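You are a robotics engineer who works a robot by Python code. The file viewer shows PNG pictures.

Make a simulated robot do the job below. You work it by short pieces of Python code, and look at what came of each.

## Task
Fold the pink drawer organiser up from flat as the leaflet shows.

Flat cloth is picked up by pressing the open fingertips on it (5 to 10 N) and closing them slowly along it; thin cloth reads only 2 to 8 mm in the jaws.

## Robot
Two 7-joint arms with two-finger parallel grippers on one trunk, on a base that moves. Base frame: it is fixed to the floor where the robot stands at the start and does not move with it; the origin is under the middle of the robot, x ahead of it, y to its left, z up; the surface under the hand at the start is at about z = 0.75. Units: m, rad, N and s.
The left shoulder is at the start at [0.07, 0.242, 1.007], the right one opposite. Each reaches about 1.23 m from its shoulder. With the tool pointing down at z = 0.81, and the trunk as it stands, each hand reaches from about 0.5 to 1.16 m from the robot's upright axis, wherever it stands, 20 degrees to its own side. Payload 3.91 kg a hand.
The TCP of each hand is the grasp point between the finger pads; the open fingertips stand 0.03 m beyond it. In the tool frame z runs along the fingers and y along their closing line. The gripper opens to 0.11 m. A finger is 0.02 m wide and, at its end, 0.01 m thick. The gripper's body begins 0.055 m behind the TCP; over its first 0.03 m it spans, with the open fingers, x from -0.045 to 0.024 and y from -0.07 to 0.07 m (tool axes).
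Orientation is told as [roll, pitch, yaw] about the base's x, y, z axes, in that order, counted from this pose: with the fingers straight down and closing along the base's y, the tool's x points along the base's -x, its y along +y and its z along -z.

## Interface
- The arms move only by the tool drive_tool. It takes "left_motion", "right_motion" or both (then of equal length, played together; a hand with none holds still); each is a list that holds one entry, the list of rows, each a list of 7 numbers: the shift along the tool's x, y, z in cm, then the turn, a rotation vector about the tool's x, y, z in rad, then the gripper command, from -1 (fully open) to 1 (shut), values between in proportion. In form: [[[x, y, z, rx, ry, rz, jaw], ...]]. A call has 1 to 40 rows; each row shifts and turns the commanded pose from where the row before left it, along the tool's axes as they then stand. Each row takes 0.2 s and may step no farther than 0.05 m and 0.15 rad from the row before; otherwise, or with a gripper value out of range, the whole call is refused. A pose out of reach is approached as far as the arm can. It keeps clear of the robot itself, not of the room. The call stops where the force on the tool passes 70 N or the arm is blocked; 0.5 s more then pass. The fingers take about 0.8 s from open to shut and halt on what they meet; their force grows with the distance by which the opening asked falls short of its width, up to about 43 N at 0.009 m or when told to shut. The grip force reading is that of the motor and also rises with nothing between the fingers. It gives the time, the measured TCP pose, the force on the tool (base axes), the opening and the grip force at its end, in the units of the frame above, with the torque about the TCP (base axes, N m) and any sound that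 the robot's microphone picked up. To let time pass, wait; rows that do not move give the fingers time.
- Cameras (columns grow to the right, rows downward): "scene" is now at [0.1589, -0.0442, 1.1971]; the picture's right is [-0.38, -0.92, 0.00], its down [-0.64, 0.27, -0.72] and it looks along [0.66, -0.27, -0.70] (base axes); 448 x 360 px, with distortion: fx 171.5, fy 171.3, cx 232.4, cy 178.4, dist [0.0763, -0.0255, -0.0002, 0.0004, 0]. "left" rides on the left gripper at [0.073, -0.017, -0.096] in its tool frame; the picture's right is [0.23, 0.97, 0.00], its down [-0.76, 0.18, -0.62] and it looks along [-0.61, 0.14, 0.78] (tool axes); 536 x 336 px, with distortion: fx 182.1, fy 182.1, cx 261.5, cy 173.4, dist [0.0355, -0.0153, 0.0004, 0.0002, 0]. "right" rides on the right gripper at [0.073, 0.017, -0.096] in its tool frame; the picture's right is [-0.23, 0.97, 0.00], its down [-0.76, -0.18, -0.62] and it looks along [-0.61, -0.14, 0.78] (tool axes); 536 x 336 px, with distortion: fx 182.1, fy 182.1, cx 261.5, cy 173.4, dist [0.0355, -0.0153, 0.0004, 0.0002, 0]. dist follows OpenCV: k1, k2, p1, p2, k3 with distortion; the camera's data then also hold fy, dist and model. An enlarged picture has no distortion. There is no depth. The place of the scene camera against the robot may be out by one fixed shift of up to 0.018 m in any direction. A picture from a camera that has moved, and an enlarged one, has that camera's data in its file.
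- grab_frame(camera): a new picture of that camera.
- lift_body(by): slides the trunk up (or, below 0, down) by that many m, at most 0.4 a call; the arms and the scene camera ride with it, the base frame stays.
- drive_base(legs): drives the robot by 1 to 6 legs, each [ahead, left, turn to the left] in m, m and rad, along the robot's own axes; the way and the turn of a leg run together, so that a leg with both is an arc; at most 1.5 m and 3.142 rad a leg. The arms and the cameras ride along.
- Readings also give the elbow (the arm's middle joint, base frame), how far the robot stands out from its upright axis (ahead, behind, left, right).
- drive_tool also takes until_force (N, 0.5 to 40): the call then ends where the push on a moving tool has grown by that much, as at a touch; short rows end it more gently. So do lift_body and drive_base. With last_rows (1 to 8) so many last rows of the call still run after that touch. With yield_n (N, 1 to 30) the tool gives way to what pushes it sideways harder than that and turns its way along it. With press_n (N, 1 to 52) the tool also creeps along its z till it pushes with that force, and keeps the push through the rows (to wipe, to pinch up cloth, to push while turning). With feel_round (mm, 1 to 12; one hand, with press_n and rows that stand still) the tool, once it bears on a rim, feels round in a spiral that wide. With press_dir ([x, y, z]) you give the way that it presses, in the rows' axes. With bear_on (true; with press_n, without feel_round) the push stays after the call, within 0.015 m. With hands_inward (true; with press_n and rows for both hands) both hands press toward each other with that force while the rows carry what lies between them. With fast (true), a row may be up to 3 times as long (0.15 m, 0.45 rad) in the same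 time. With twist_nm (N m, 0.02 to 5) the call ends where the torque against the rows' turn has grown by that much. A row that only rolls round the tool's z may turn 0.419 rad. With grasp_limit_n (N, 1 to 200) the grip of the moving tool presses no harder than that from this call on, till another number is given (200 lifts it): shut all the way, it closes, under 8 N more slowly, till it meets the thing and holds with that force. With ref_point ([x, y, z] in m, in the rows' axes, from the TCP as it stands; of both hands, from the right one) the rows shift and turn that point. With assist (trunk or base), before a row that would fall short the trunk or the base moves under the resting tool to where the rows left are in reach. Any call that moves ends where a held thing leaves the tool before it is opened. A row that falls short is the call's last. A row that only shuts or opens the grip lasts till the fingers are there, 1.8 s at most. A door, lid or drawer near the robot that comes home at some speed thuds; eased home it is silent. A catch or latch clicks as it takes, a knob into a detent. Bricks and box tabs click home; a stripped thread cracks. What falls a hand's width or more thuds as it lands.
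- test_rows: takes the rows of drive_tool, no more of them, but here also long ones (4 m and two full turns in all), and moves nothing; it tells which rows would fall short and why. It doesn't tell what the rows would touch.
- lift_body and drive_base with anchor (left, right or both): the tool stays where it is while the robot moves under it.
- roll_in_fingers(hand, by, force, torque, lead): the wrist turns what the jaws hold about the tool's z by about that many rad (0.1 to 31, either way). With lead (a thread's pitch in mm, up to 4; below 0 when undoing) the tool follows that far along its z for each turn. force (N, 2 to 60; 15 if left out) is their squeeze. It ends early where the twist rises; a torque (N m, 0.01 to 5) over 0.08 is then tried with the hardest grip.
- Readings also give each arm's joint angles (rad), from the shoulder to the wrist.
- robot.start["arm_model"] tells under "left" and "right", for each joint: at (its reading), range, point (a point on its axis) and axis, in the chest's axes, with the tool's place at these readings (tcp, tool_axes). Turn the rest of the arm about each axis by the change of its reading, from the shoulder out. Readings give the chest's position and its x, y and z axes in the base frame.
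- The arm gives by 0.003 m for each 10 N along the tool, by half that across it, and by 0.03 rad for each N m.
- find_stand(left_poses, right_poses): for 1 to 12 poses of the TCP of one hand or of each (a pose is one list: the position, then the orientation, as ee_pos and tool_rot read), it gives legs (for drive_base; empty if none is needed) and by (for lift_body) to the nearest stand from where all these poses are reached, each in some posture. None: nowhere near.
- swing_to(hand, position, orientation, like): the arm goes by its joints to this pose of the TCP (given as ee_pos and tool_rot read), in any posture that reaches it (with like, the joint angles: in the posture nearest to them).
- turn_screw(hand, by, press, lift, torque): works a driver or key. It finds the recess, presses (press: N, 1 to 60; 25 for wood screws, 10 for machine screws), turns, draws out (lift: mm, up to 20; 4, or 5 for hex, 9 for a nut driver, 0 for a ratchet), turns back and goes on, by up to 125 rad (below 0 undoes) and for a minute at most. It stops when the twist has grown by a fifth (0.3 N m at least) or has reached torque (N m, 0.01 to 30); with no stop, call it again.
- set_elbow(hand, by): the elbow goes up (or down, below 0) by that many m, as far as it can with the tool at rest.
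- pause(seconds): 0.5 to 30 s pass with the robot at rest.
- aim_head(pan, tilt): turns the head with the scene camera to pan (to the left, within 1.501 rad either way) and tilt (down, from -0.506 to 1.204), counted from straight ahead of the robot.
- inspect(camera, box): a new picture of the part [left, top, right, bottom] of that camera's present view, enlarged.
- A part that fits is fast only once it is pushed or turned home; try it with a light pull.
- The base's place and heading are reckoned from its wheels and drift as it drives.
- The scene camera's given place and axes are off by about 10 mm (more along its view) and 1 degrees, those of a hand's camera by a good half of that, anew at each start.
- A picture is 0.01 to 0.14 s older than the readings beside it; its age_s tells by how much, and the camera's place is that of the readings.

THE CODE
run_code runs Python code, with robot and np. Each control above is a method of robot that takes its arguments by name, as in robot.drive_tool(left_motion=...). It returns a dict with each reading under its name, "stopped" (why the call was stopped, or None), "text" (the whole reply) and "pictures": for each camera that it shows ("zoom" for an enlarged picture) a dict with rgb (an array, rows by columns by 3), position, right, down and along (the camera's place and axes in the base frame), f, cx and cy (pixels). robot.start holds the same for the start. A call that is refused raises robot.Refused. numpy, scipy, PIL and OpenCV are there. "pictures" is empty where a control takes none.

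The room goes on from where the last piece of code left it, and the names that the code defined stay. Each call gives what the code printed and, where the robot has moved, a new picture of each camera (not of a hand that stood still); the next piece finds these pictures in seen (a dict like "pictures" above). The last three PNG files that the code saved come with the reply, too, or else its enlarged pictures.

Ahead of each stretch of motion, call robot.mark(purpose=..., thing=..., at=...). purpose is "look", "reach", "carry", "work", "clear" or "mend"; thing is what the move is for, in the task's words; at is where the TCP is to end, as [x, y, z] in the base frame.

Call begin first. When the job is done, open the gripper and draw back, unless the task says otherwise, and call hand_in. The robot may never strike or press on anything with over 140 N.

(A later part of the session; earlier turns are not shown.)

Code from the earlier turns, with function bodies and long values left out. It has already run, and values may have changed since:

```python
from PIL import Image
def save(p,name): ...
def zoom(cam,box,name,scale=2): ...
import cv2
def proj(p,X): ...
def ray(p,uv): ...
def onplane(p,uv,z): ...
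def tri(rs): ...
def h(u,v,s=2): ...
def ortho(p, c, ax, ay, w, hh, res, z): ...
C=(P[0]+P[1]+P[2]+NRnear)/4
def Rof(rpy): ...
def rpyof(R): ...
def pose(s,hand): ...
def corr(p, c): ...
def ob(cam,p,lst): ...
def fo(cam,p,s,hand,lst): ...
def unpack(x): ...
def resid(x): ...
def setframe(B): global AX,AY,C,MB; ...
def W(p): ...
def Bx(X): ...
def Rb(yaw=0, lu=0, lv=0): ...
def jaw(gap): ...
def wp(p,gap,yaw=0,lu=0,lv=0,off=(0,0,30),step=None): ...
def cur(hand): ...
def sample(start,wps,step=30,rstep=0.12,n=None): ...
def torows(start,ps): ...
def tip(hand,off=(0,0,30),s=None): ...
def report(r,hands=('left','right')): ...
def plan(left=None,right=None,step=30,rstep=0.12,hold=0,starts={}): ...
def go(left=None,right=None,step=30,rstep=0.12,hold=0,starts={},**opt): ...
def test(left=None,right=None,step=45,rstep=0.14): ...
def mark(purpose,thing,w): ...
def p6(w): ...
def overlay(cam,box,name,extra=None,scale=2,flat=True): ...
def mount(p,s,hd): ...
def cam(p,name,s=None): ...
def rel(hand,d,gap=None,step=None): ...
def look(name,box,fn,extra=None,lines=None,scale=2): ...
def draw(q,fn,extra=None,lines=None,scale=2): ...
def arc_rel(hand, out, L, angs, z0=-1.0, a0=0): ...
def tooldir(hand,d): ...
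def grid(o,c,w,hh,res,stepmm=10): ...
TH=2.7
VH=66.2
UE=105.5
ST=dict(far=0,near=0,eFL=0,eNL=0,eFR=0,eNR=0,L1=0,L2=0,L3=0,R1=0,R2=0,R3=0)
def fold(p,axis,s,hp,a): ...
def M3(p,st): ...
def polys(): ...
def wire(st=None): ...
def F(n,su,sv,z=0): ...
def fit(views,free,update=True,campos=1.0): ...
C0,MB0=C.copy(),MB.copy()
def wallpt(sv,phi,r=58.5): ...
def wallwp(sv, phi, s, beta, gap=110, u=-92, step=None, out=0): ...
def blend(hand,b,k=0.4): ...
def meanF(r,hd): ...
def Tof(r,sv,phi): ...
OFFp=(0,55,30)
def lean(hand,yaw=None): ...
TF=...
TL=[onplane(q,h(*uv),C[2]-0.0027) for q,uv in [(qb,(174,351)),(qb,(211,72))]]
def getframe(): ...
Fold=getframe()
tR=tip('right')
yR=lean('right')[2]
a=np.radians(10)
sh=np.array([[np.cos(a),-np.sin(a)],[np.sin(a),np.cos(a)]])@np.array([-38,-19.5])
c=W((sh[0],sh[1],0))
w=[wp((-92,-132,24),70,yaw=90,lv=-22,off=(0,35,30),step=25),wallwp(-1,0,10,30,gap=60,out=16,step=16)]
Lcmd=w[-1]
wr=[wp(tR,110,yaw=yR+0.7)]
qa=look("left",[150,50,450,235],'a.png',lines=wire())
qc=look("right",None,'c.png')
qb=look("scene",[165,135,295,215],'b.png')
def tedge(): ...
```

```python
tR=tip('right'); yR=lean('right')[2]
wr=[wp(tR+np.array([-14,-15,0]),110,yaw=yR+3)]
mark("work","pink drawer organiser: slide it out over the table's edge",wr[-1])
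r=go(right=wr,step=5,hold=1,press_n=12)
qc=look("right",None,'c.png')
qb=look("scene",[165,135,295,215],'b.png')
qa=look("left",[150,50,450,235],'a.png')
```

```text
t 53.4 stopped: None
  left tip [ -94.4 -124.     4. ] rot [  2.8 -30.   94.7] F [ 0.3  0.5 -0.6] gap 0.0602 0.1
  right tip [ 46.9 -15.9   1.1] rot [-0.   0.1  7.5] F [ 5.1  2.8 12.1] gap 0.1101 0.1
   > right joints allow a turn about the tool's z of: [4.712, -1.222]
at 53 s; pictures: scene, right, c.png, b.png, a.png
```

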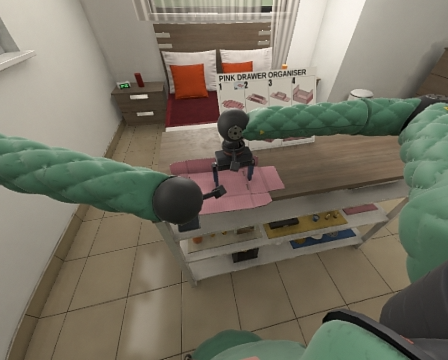

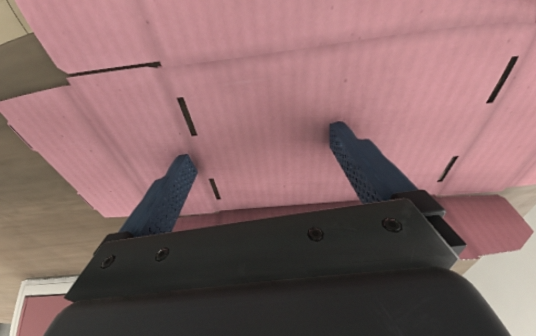

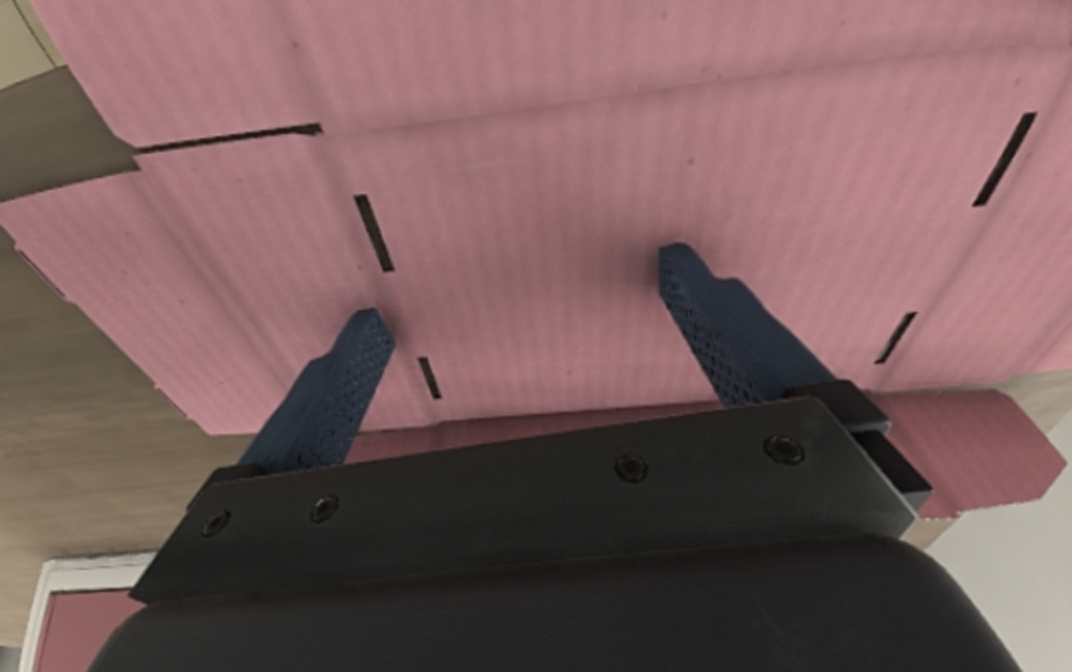

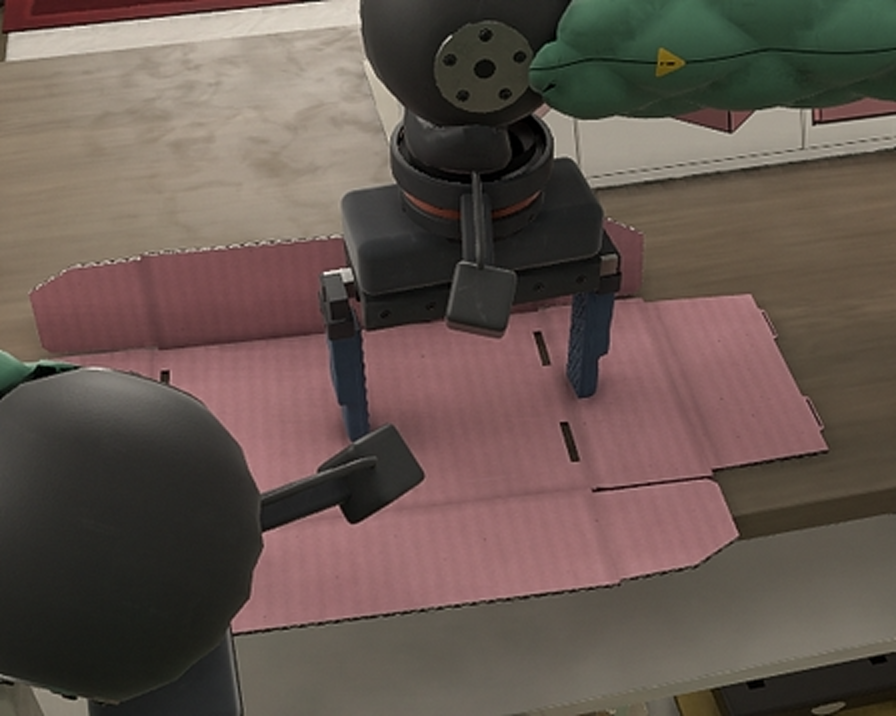

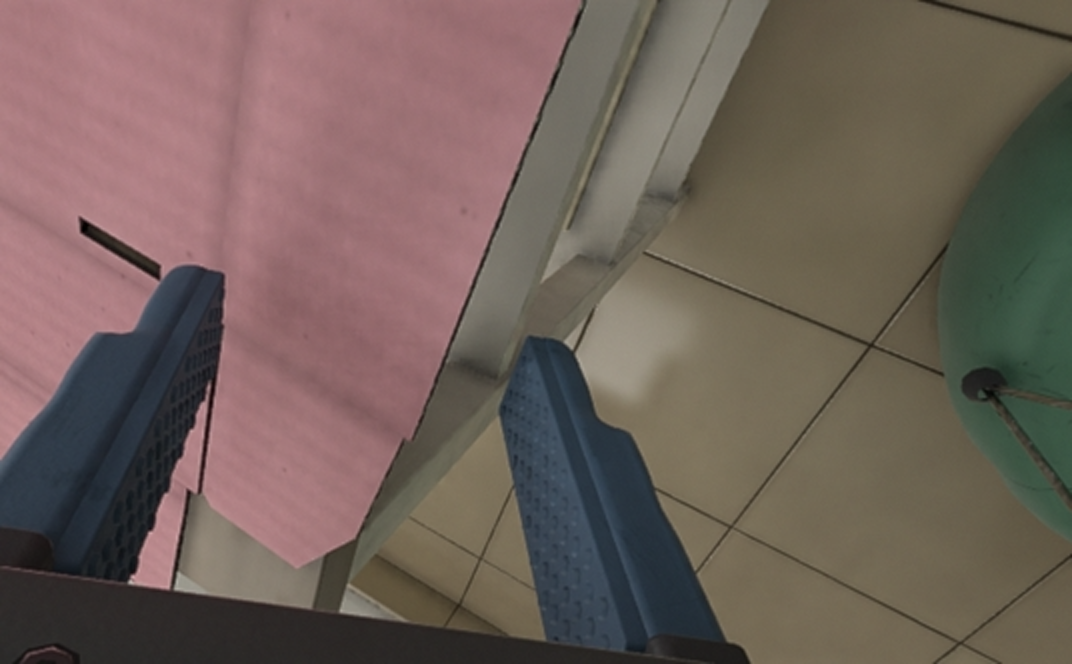

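```python
s=fit([(qa,[(F('si',-1,-1),(79,224)),(F('W',-1,-1),(411,441)),(F('A',-1,-1),(297,568))]),
(qb,[(F('so',1,1),(537,331)),(F('si',1,1),(547,365)),(F('si',1,-1),(564,422)),(F('so',1,-1),(576,461)),(F('so',-1,1),(165,370)),(F('I',1,1),(752,295)),(F('I',1,-1),(829,449)),(F('A',-1,1),(30,295)),(F('W',-1,1),(140,258))]),
(qc,[(F('so',1,-1),(360,195)),(F('si',1,-1),(389,271)),(F('si',1,1),(422,357)),(F('so',1,1),(437,398)),(F('so',-1,-1),(1030,113)),(F('si',-1,-1),(978,205)),(F('si',-1,1),(912,312)),(F('so',-1,1),(879,363))])],['far','eFL','near'])
tedge(); print(tip('right'),lean('right'),tip('left',(0,30,30)), np.linalg.norm(C-C0))
if np.abs(s.fun).max()<3:
    tR=tip('right'); yR=lean('right')[2]
    st=cur('right'); st['t']=st['t']+MB@np.array([-0.0007,-0.0004,-0.003])
    wr=[wp(tR+np.array([2,1,5]),110,yaw=yR-1,step=5),wp((76,1,6),110,step=10),wp((78,1,1.5),110,step=3)]
    mark("work","pink drawer organiser: hold the floor down",wr[-1])
    r=go(right=wr,starts={'right':st})
    r=go(right=[rel('right',(0,0,-1))],hold=2,press_n=32,bear_on=True)
```

```text
shift [ -8.91 -12.53   1.01] {'far': (np.float64(79.4), np.float64(1.8)), 'eFL': (np.float64(-5.4), np.float64(1.7)), 'near': (np.float64(0.4), np.float64(0.8))} cam [ 0.1  0.2  1.3  0.3  0.7  0.3 -0.5 -0.9 -0.3] rms 0.4 1.3
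front edge v at u=-92,-60,0,106: [np.float64(-108.6), np.float64(-106.6), np.float64(-102.8), np.float64(-96.0)]  left edge u at v=-50,0,50: [np.float64(-213.7), np.float64(-217.0), np.float64(-220.3)]
[55.7485 -4.3671  1.0522] [-0.0065  0.0569  6.5385] [ -85.7912 -135.8782  -11.0439] 0.04398613607794822
t 54.8 stopped: None
  left tip [ -87.7 -110.     4.2] rot [  2.2 -30.   93.7] F [ 0.6 -0.3  0.5] gap 0.0602 0.0
  right tip [79.7 -0.2  0.5] rot [-0.   0.1  0.2] F [-1.3  0.5  4.7] gap 0.1099 0.1
   > right joints allow a turn about the tool's z of: [4.538, -1.222]
t 55.7 stopped: None
  left tip [ -87.3 -110.5    3.8] rot [  2.2 -30.   93.7] F [ 0.5 -0.4  0. ] gap 0.0602 0.1
  right tip [79.8 -0.2  0.2] rot [ 0.  -0.1  0.2] F [ 1.  -1.2 34.6] gap 0.11 0.1
   > left_mean force: [-0.21, 0.04, -0.14]
   > right_mean force: [-0.35, -0.32, 29.43]
   > right joints allow a turn about the tool's z of: [4.712, -1.222]
at 56 s; pictures: scene, right
```

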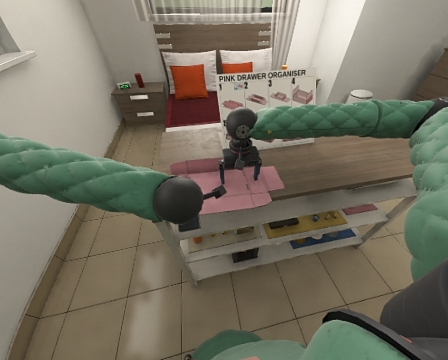

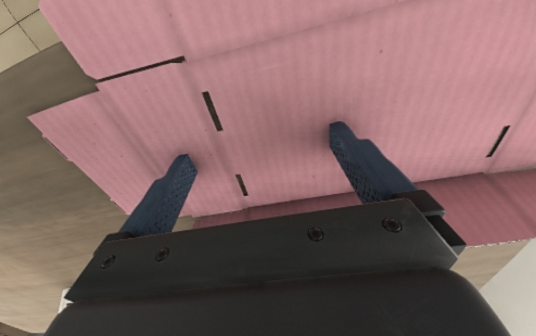

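```python
def slots(q,rad=14):
    # finds the dark slots near where the model expects them; returns their centres as observations
    g=np.asarray(q['rgb']).astype(float); out=[]
    dark=((g[...,0]<95)&(g[...,0]-g[...,1]<30)&(g[...,2]<g[...,0]+3)).astype(np.uint8)
    n,lab,stats,cen=cv2.connectedComponentsWithStats(dark)
    for su in (-1,1):
        for sv in (-1,1):
            P=np.array([proj(q,W((su*a,sv*b,0)))[0] for a,b in [(99.8,21.2),(104.4,21.2),(104.4,48.9),(99.8,48.9)]],np.float32)
            mo=cv2.moments(P); A=abs(mo['m00'])
            if A<8: continue
            c=np.array([mo['m10'],mo['m01']])/mo['m00']; c0=proj(q,W((su*102.1,sv*35.05,0)))[0]
            for i in range(1,n):
                if 0.6*A<stats[i,4]<1.4*A and np.linalg.norm(cen[i]-c)<rad:
                    uv=cen[i]+c0-c; out.append(((su*102.1,sv*35.05,0),tuple((uv+0.5)*2-0.5)))
    return out
qc=look("right",None,'c.png'); o=slots(qc); print(len(o))
s=fit([(qc,o)],[],update=False)
if np.abs(s.x[:2]).max()<2.5 and abs(s.x[2])<0.6:
    st=blend('left',Lcmd)
    seq=[(0,13,34,4),(0,14,35,0),(4,14,35,-0.5),(11,14,35,-0.7),(21,14,35,-0.7),(33,14,34,-0.7),(46,14,31,-0.7),(59,13,26,-0.7),(72,12,19,-0.5),(85,12,12,-0.5),(98,12,5,0),(111,12,0,0),(124,12,0,0),(135,12,0,0),(143,12,0,0),(147,12,0,0)]
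    w=[wallwp(-1,ph,s_,b,gap=60,u=-89,out=o_) for ph,s_,b,o_ in seq]
    mark("work","pink drawer organiser: fold the near long wall up",w[-1])
    r=go(left=w,hold=5,starts={'left':st},rstep=0.14); print('T',Tof(r,-1,145))
    qa=look("left",None,'a.png',lines=wire(dict(ST,near=140)))
    qb=look("scene",[150,115,290,220],'b.png')
    qc=look("right",None,'c.png',lines=wire(dict(ST,near=140)))
```

```text
3
shift [ 0.92 -0.99 -0.29] {} cam [-0.   0.  -0.4] rms 0.22 0.4
t 60.0 stopped: None
  left tip [-88.1   0.6  29. ] rot [ 0.1  0.4 89.8] F [ 1.7 -7.8  7.8] gap 0.0606 4.4
  right tip [77.9  1.5  1.6] rot [-0.  -0.2 -0.4] F [-0.3 -2.1 32.5] gap 0.11 0.1
   > left_mean force: [-7.7, 0.39, 8.11]
   > right_mean force: [-0.37, 0.66, 32.26]
   > left joints allow a turn about the tool's z of: [2.793, -3.142]
T 10.99
at 60 s; pictures: scene, left, a.png, b.png, c.png
```

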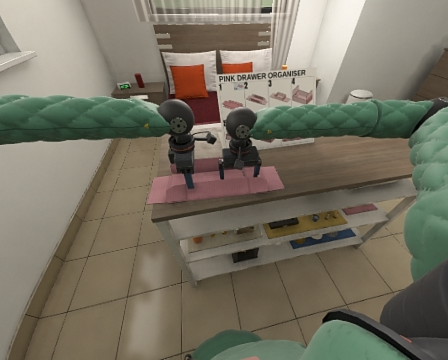

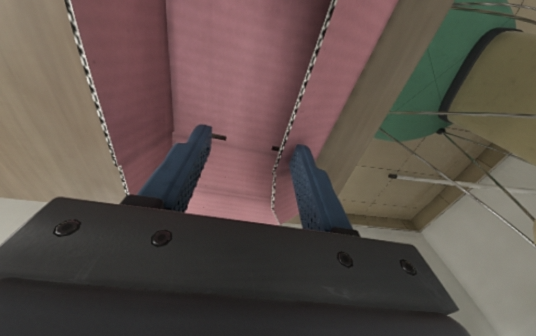

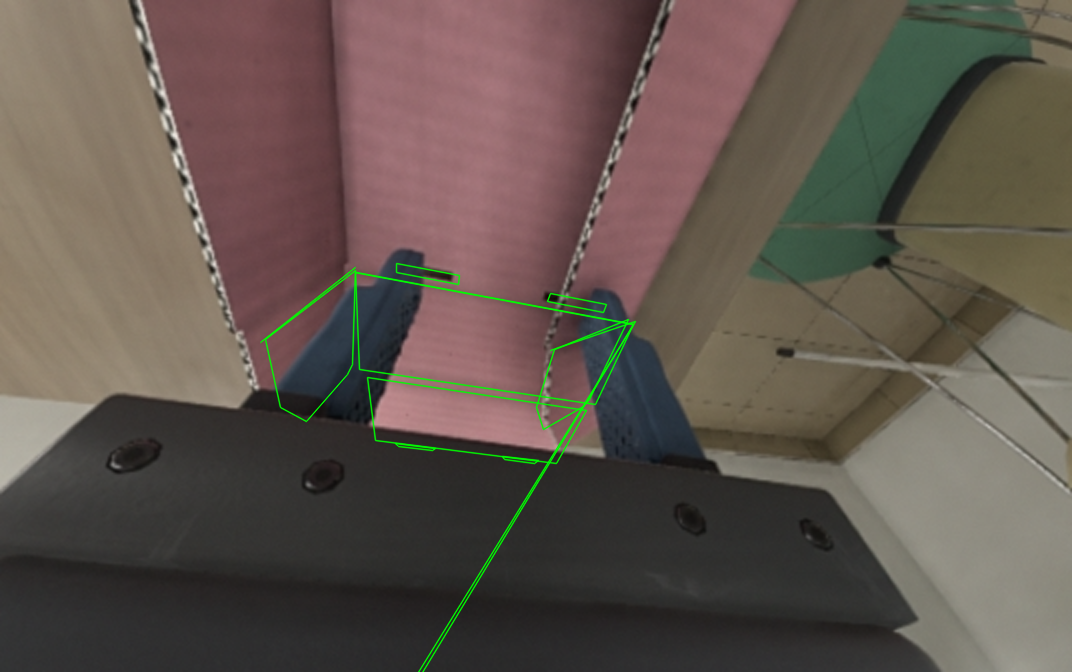

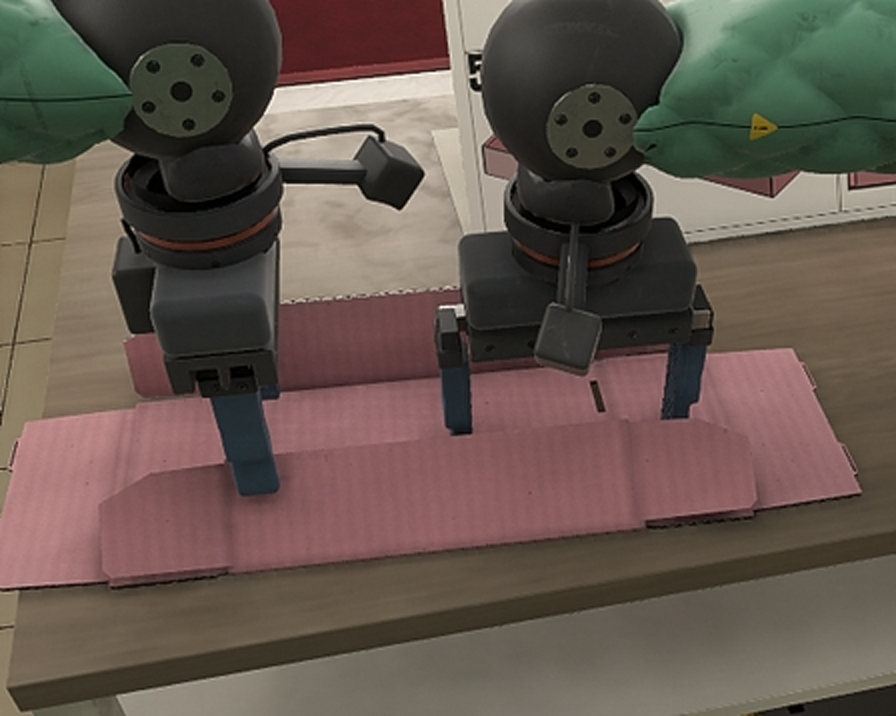

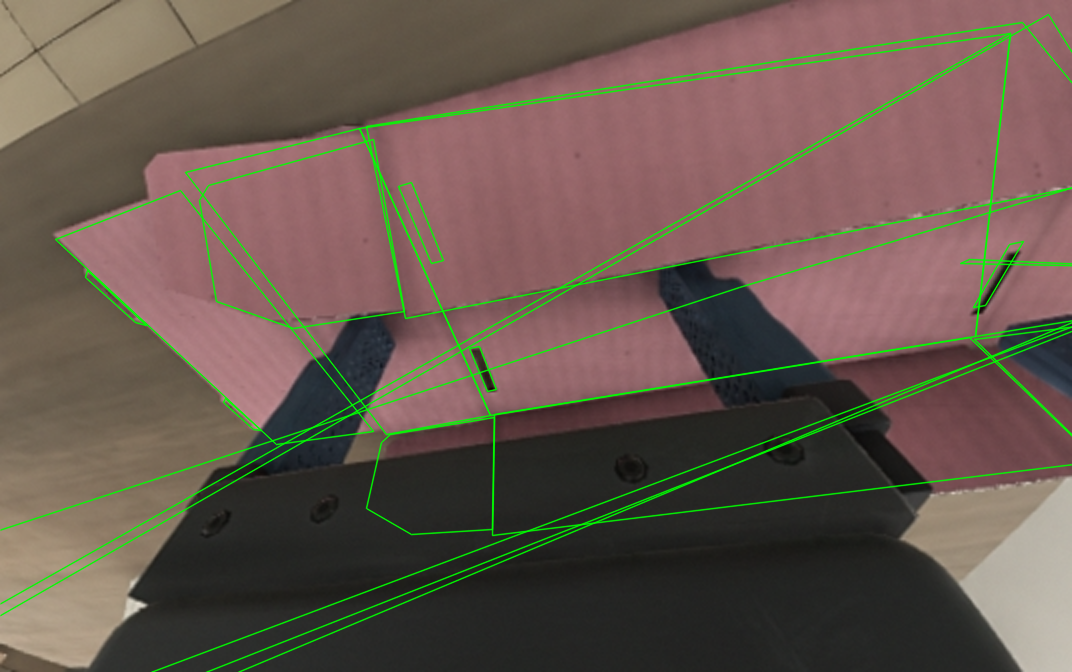

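```python
def draw(q,fn,extra=None,lines=None,scale=2):
    im=cv2.resize(np.asarray(q['rgb']).astype(np.uint8),None,fx=scale,fy=scale,interpolation=cv2.INTER_CUBIC)
    def px(X):
        uv,z=proj(q,W(X)); ok=z>0.01 and z/np.linalg.norm(W(X)-q['position'])>0.48 and np.abs(uv).max()<20000
        return tuple(int(round((a+0.5)*scale-0.5)) for a in uv) if ok else None
    for X in extra or []:
        if px(X): cv2.circle(im,px(X),2,(0,255,255),-1)
    for L in lines or []:
        for a,b in zip(L,list(L[1:])+[L[0]]):
            P=[px(np.array(a)+(np.array(b)-np.array(a))*t) for t in np.linspace(0,1,7)]
            for c,d in zip(P[:-1],P[1:]):
                if c and d: cv2.line(im,c,d,(0,255,0),1,cv2.LINE_AA)
    Image.fromarray(im).save(fn)
st=w[-1]
w=[st]*5+[wallwp(-1,ph,s_,0,gap=60,u=u_) for ph,s_,u_ in ((138,12,-89),(122,12,-89),(104,14,-90),(86,18,-93))]
w+=[wp((-104,-88,32),60,yaw=90,off=(0,30,30)),wp((-122,-92,22),60,yaw=90,lu=-2,off=(0,30,30)),wp((-140,-92,14),60,yaw=90,lu=-4,off=(0,30,30))]
mark("reach","pink drawer organiser: near left ear",w[-1])
r=go(left=w,starts={'left':st}); Lcmd=w[-1]
qa=look("left",[60,0,420,225],'a.png')
qb=look("scene",[150,125,290,220],'b.png')
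qc=look("right",None,'c.png')
```

```text
t 62.8 stopped: None
  left tip [-139.6  -61.8   12. ] rot [-4.3 -0.1 89.9] F [-0.9  0.1 -0.4] gap 0.0602 0.0
  right tip [77.9  1.6  1.7] rot [-0.  -0.2 -0.4] F [-0.6 -1.8 32.7] gap 0.11 0.0
   > left joints allow a turn about the tool's z of: [2.793, -3.142]
at 63 s; pictures: scene, left, a.png, b.png, c.png
```

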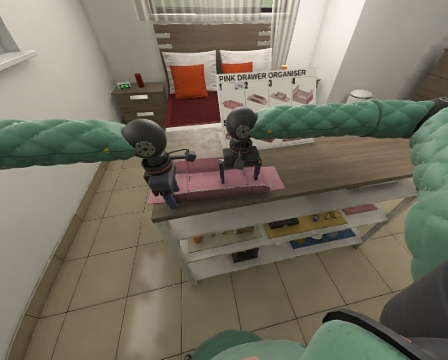

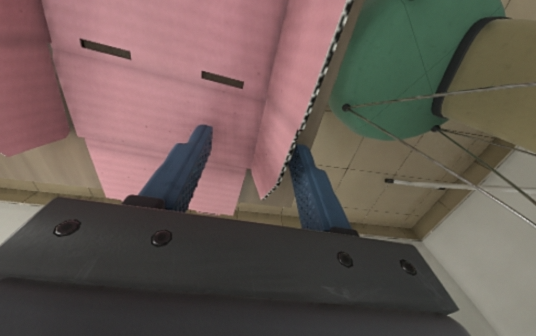

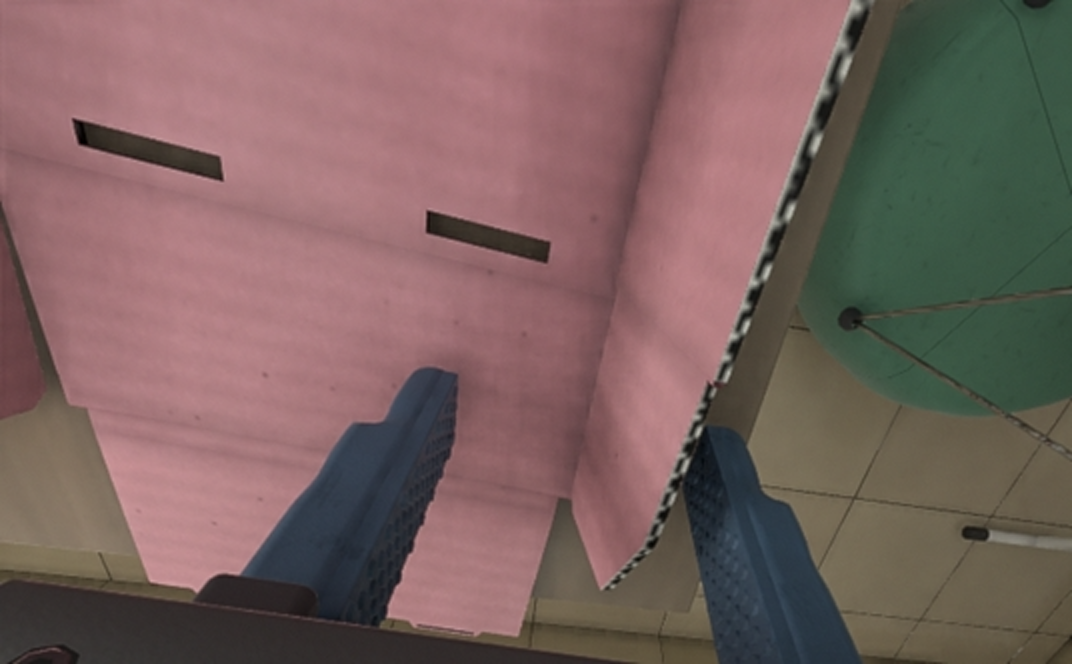

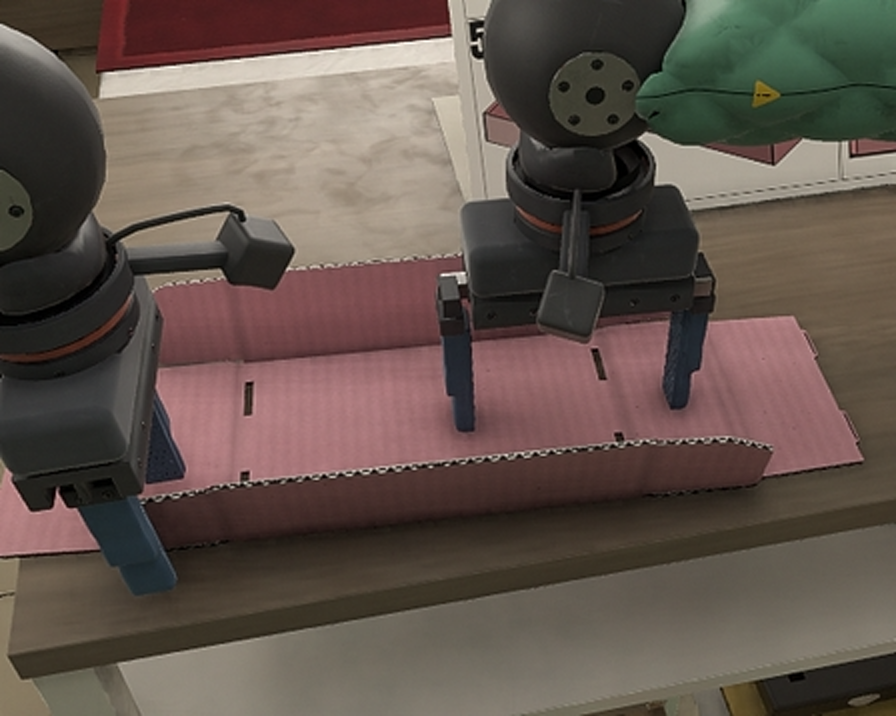

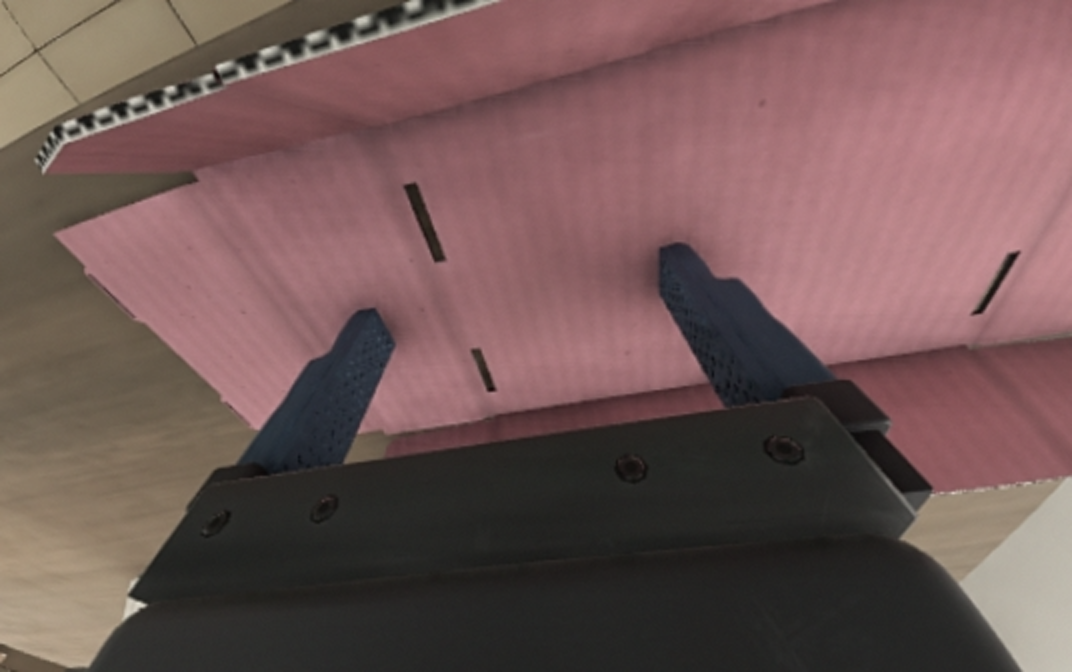

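```python
ST.update(near=75,far=75)
s=fit([(qa,[(F('so',-1,1),(75,132)),(F('si',-1,1),(222,169)),(F('si',-1,-1),(427,222)),(F('so',-1,-1),(549,252)),(F('E',-1,1),(70,405)),(F('I',-1,1),(150,583)),(F('I',-1,-1),(519,637)),(F('W',-1,-1),(716,381)),(F('A',-1,-1),(602,589)),(F('B',-1,-1),(645,543))]),
(qb,[(F('so',1,1),(594,348)),(F('si',1,1),(603,379)),(F('so',-1,1),(250,381)),(F('si',-1,1),(247,415)),(F('I',1,1),(793,316)),(F('I',1,-1),(862,460)),(F('A',1,-1),(769,446))]),
(qc,slots(qc)+[(F('W',1,-1),(218,83)),(F('A',1,-1),(44,174)),(F('B',1,-1),(62,143)),(F('I',1,-1),(54,234)),(F('W',-1,1),(1059,478))])],['far','near','eNL','eNR'])
draw(qa,'a.png',lines=wire()); draw(qb,'b.png',lines=wire()); draw(qc,'c.png',lines=wire())
```

```text
shift [-0.15  1.73 -0.69] {'far': (np.float64(65.5), np.float64(0.8)), 'near': (np.float64(75.2), np.float64(0.2)), 'eNL': (np.float64(-1.1), np.float64(0.4)), 'eNR': (np.float64(-1.0), np.float64(0.3))} cam [ 1.4 -0.9  0.  -0.5  0.8  0.1 -0.9  0.1  0. ] rms 0.74 2.0
at 63 s; pictures: a.png, b.png, c.png
```

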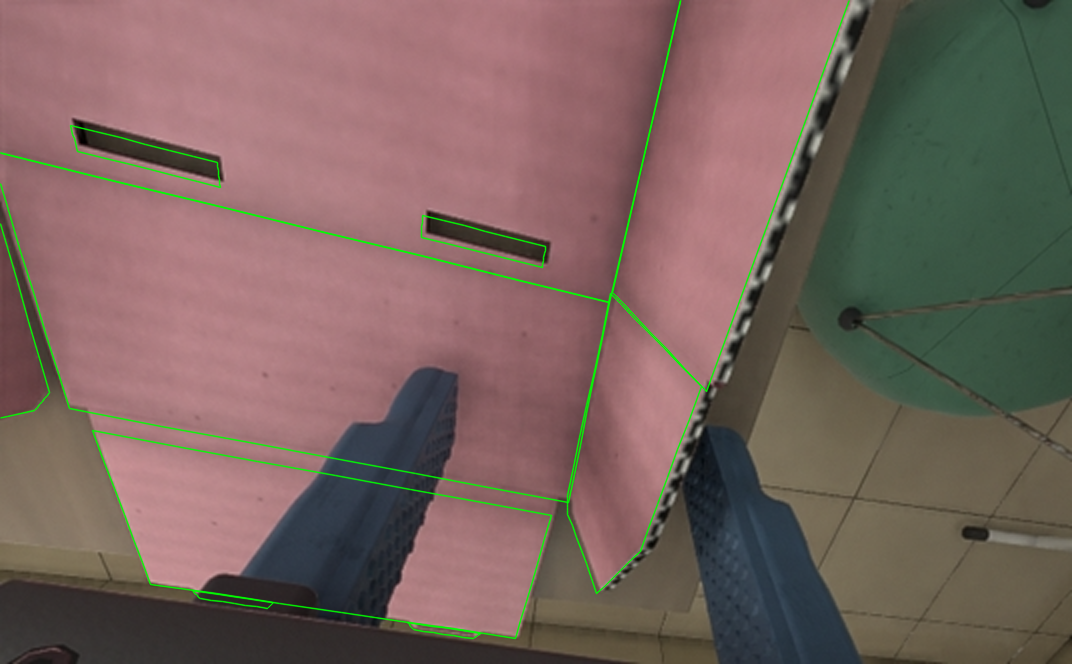

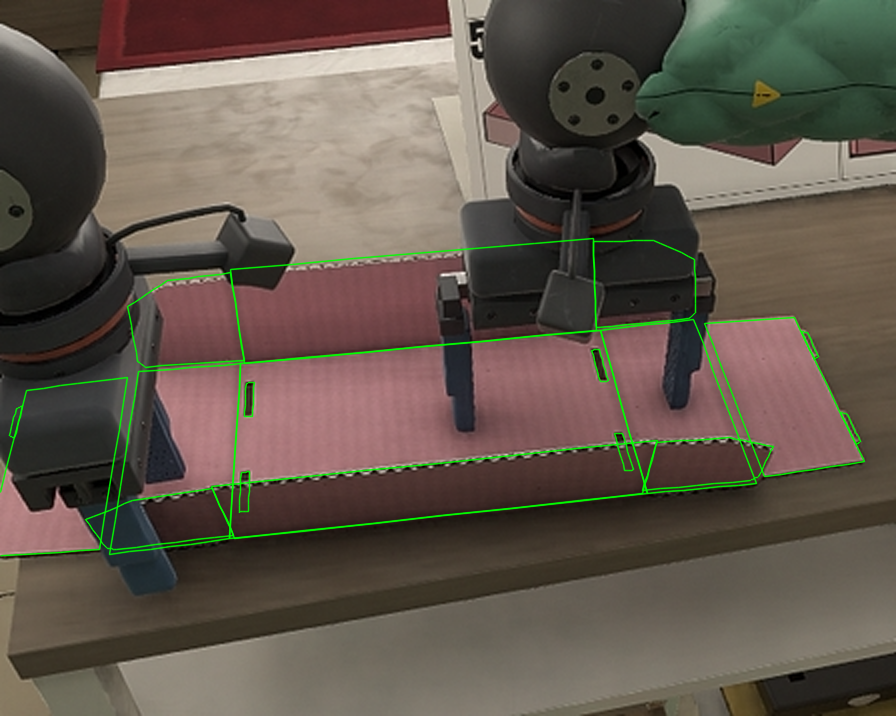

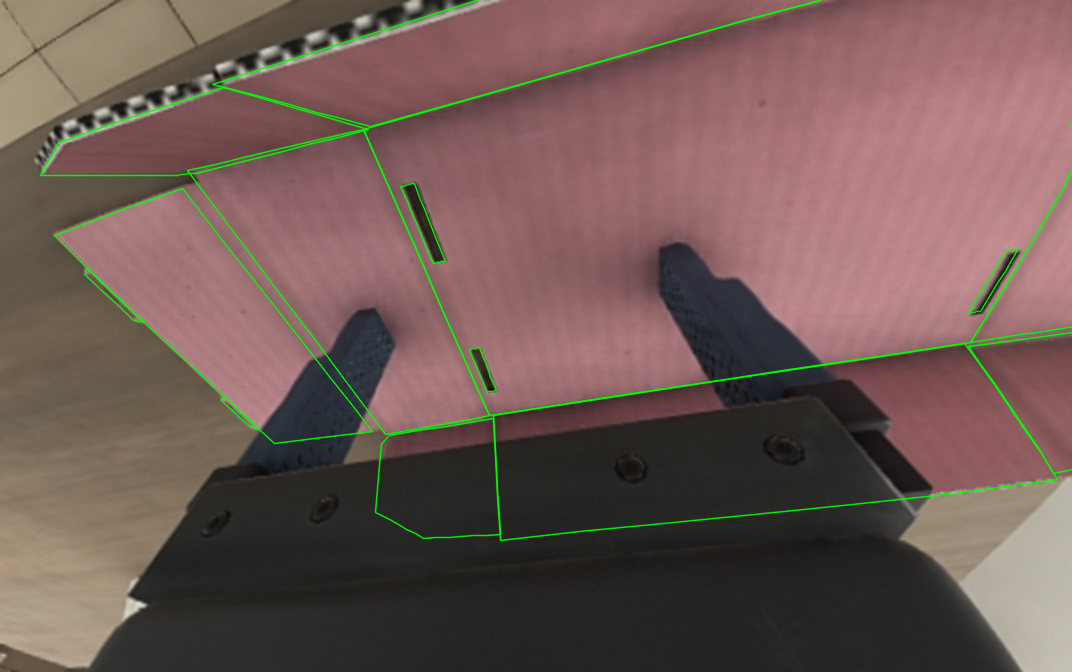

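```python
def earpos(su,sv,e,phi,hu,hv,r=42,zc=11):
    e=np.radians(e); a=np.radians(phi)
    up=np.array([0,sv*np.cos(a),np.sin(a)]); nin=np.array([0,-sv*np.sin(a),np.cos(a)]); ou=np.array([su,0,0.])
    d=ou*np.cos(e)+nin*np.sin(e); n=ou*np.sin(e)-nin*np.cos(e)
    P=np.array([su*UE,sv*VH,-TH/2])+d*r+n*TH/2
    P=P+up*max(3.3,(zc-P[2])/up[2])
    nh=np.array([n[0],n[1],0]); nh/=np.linalg.norm(nh)
    c=P+nh*(hu*abs(nh[0])+hv*abs(nh[1])); c[2]=zc; return c
ES=[(0,80),(20,80),(42,78),(64,74),(86,71),(108,68),(128,66),(144,64),(155,63),(160,63)]
w=[]
for e,ph in ES:
    c=earpos(-1,-1,e,ph,9.6,4.5); print(e,c.round(1)); w.append(wp(c,60,yaw=90,lu=-4-5*e/160,off=(0,34.5,30),step=50))
test(left=w)
mark("work","pink drawer organiser: fold the near left ear in",w[-1])
r=go(left=w,hold=5,starts={'left':blend('left',Lcmd)}); print(meanF(r,'left'))
qa=look("left",None,'a.png',lines=wire(dict(ST,eNL=160,near=63)))
qb=look("scene",[150,125,290,220],'b.png')
qc=look("right",[356,0,536,200],'c.png')
```

```text
0 [-147.5  -74.2   11. ]
20 [-148.   -62.2   11. ]
42 [-144.3  -48.3   11. ]
64 [-134.7  -35.9   11. ]
86 [-119.6  -28.4   11. ]
108 [-103.8  -27.    11. ]
128 [-89.2 -30.5  11. ]
144 [-78.3 -37.1  11. ]
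155 [-71.9 -43.7  11. ]
160 [-69.4 -47.7  11. ]
10 every row is in reach
t 65.9 stopped: None
  left tip [-69.6 -13.3  12. ] rot [-8.9  0.2 90.4] F [-0.8  0.2  0.7] gap 0.0598 0.1
  right tip [78.   0.8  1.6] rot [ 0.  -0.2  0.4] F [ 0.3 -1.3 32.8] gap 0.11 0.0
   > left_mean force: [0.4, 0.12, 0.01]
   > right_mean force: [-2.12, 0.17, 32.83]
   > left joints allow a turn about the tool's z of: [2.793, -3.142]
[-0.2153  0.3578  0.01  ]
at 66 s; pictures: scene, left, a.png, b.png, c.png
```

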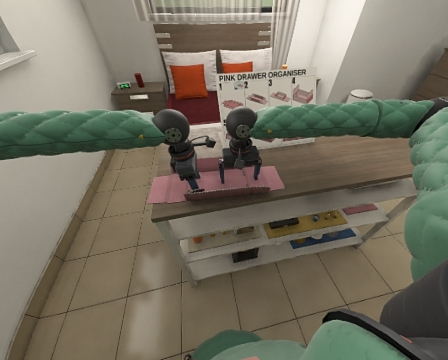

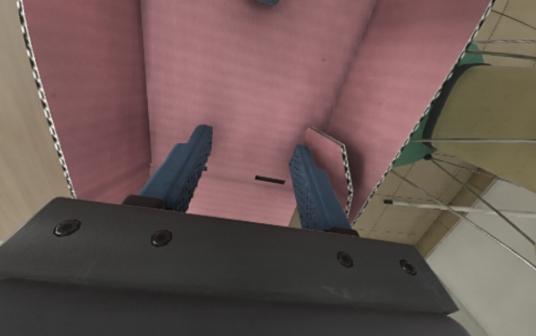

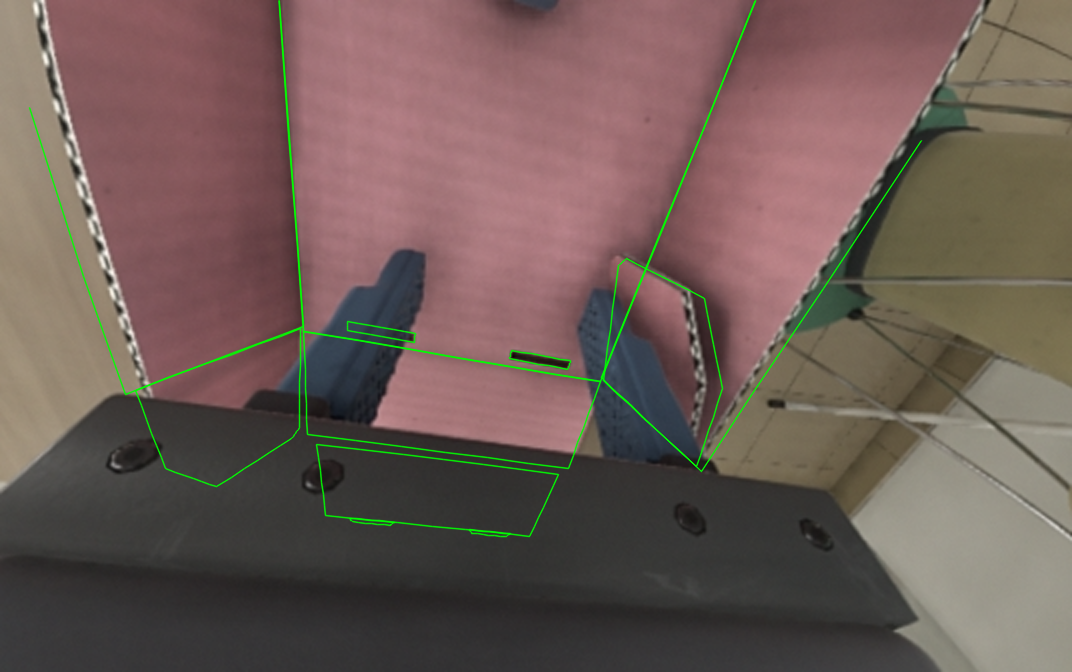

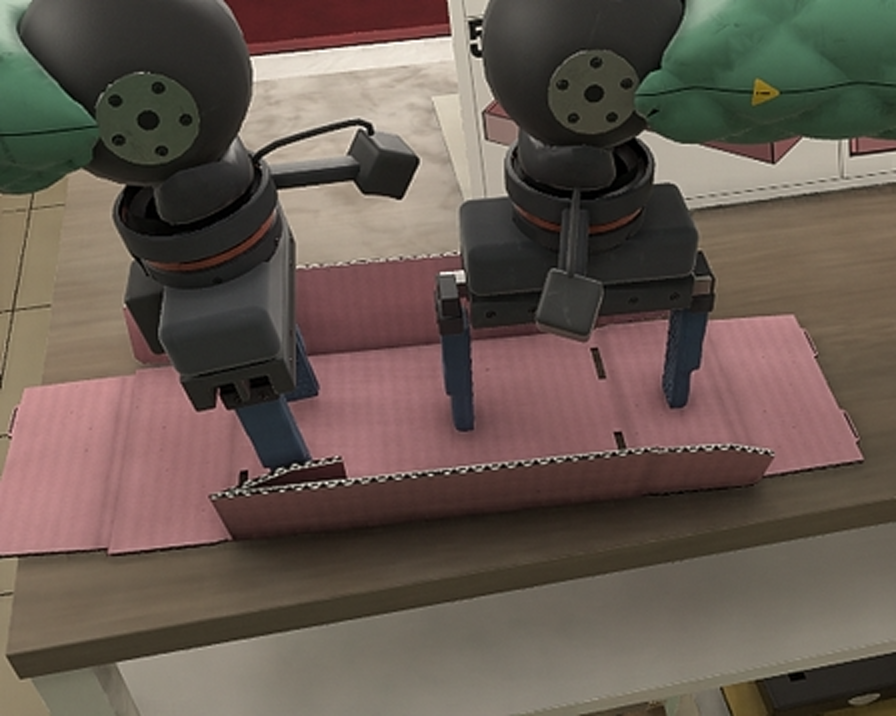

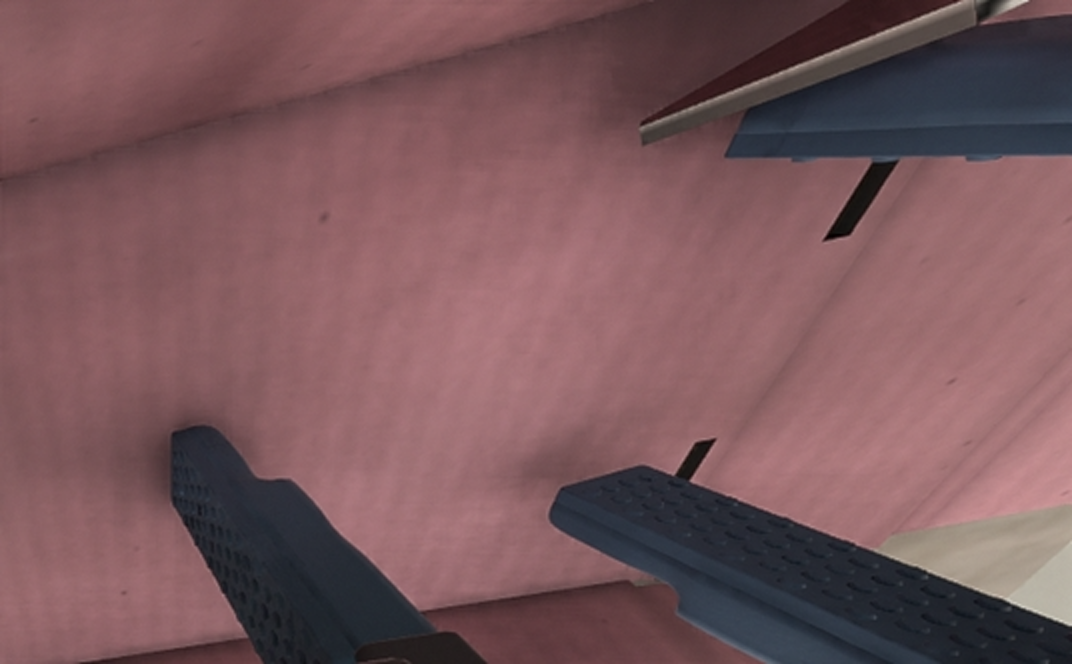

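```python
ST.update(far=72,near=72)
st=blend('left',w[-1])
w=[wp((-78,-2,12),56,yaw=90,lu=-8),wp((-98,6,13),40,yaw=90,lu=-7),wp((-128,12,14),18,yaw=90,lu=-6),wp((-160,30,14),0,yaw=90,lu=-5),wp((-184,58,14),0,yaw=90,lu=-4),wp((-187,88,13),0,yaw=90,lu=-4),wp((-172,106,12),0,yaw=90,lu=-4),wp((-152,106,11),0,yaw=90,lu=-4)]
mark("reach","pink drawer organiser: far left ear",w[-1])
r=go(left=w,step=40,starts={'left':st}); Lcmd=w[-1]
qa=look("left",None,'a.png',lines=wire(dict(ST,eNL=80)))
qb=look("scene",[150,135,250,215],'b.png',lines=wire(dict(ST,eNL=80)))
qc=look("right",None,'c.png',lines=wire(dict(ST,eNL=80)))
```

```text
t 67.9 stopped: None
  left tip [-152.1  105.5   11.5] rot [-3.7 -0.3 89.8] F [-0.1  0.9 -0.4] gap 0.0 33.4
  right tip [78.   0.8  1.6] rot [ 0.  -0.2  0.4] F [ 1.3 -2.2 32.9] gap 0.11 0.0
   > left joints allow a turn about the tool's z of: [2.443, -3.491]
at 68 s; pictures: scene, left, a.png, b.png, c.png
```

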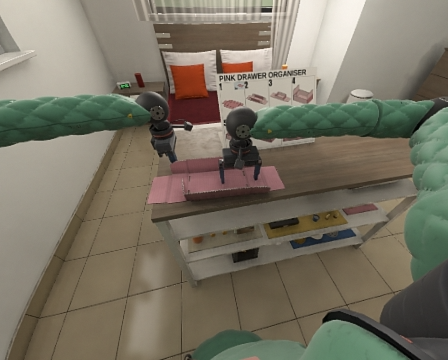

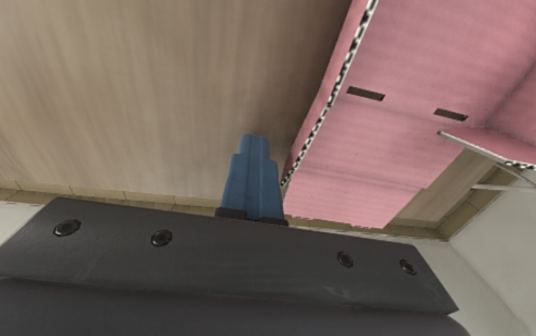

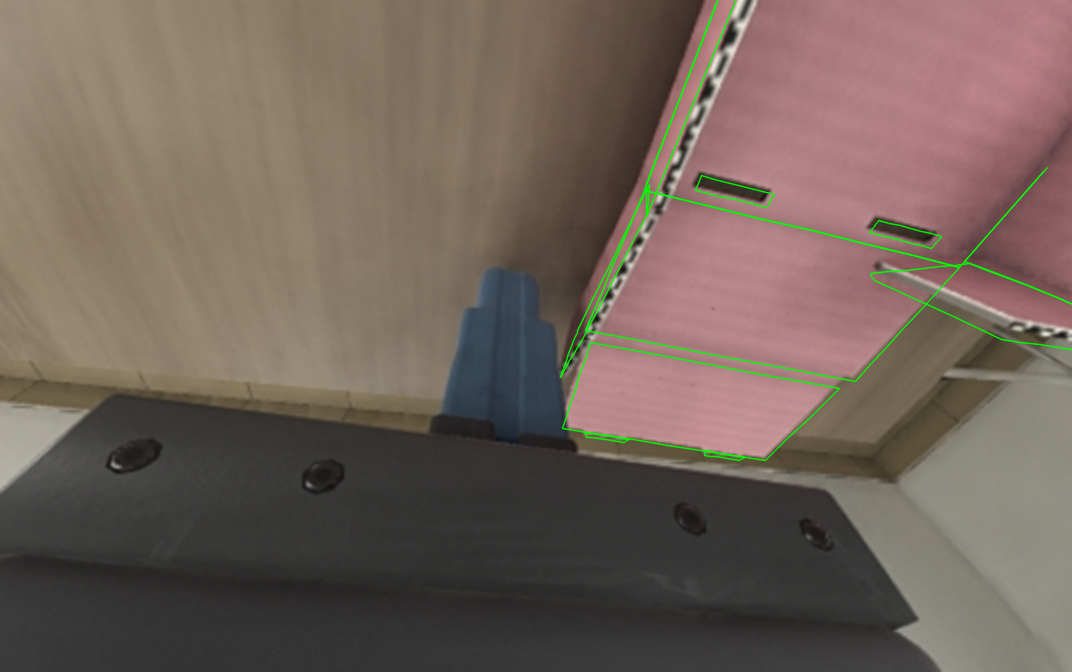

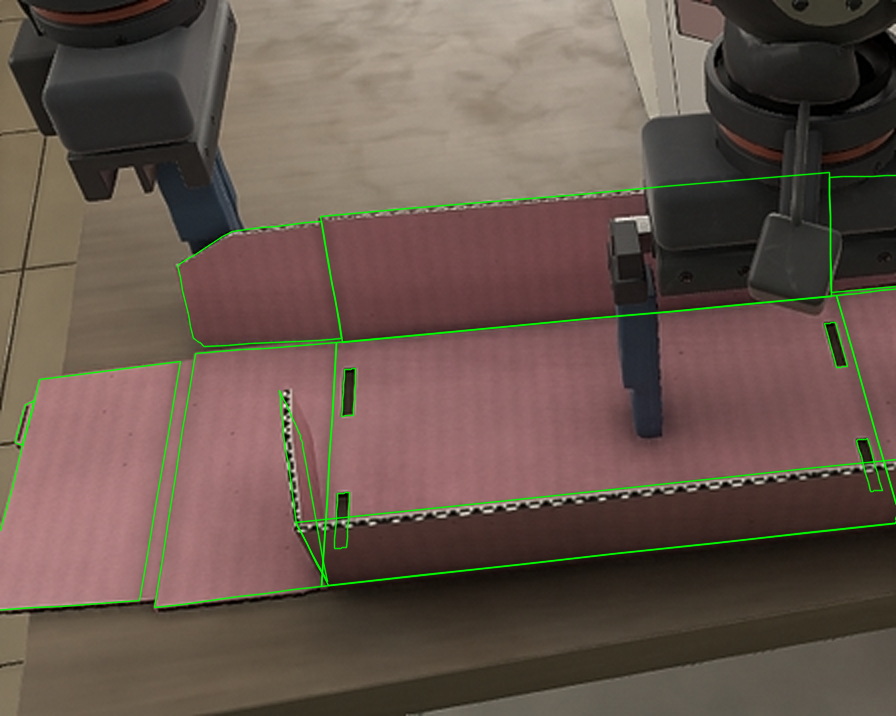

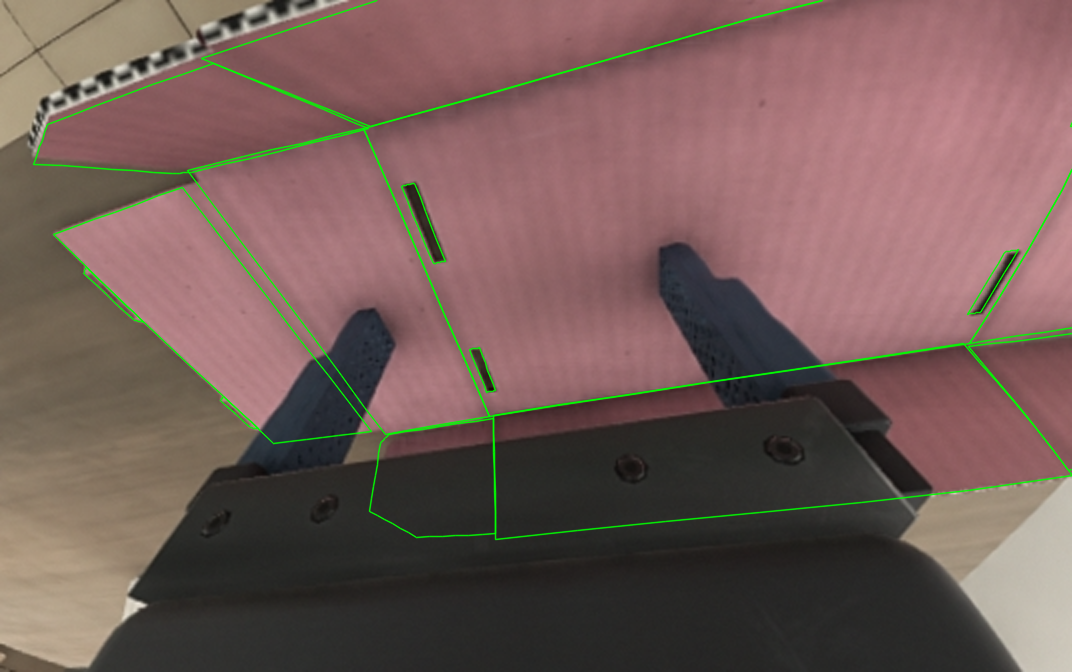

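```python
ST.update(eNL=82)
w=[]
for e,ph in ES:
    c=earpos(-1,1,e,ph+(5 if e>100 else 0),9.6,9.0); w.append(wp(c,0,yaw=90,lu=-4-6*e/160,step=50))
print(c)
mark("work","pink drawer organiser: fold the far left ear in",w[-1])
r=go(left=w,hold=5,starts={'left':blend('left',Lcmd)}); print(meanF(r,'left'))
qa=look("left",None,'a.png',lines=wire(dict(ST,eFL=158,far=68)))
if not r['stopped']:
    st=w[-1]
    w=[wp(p,g,yaw=90,lu=-10,step=50) for p,g in [((-74,32,11),0),((-78,16,11),0),((-76,2,11),0),((-70,-10,11),0),((-68,-10,11),0)]]
    mark("reach","pink drawer organiser: floor, to hold it down",wp((-70,0,1.5),80,yaw=90,lu=-10))
    r=go(left=w,starts={'left':st}); Lcmd=w[-1]
    qb=look("left",None,'b.png',lines=wire(dict(ST,eFL=82)))
    qc=look("scene",[150,135,250,215],'c.png',lines=wire(dict(ST,eFL=82)))
```

```text
[-70.8377  43.2649  11.    ]
t 71.0 stopped: None
  left tip [-71.   44.    9.6] rot [-10.1  -0.1  90.2] F [-0.9 -1.   0.3] gap 0.0 33.2
  right tip [78.9 -1.4  0.3] rot [0.1 0.  1.2] F [ 0.8 -2.8 32.8] gap 0.11 0.2
   > left_mean force: [0.05, 0.5, 0.25]
   > right_mean force: [-2.17, -0.37, 32.74]
   > left joints allow a turn about the tool's z of: [2.618, -3.316]
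[-0.4968 -0.0753  0.25  ]
t 72.5 stopped: None
  left tip [-69.7  -9.7  12.3] rot [-10.1  -0.1  90.2] F [ 0.8 -0.1  0.5] gap 0.0 33.3
  right tip [78.9 -1.3  0.3] rot [0.1 0.  1.2] F [ 1.4 -1.8 33. ] gap 0.11 0.0
   > left joints allow a turn about the tool's z of: [2.618, -3.142]
at 72 s; pictures: scene, left, a.png, b.png, c.png
```

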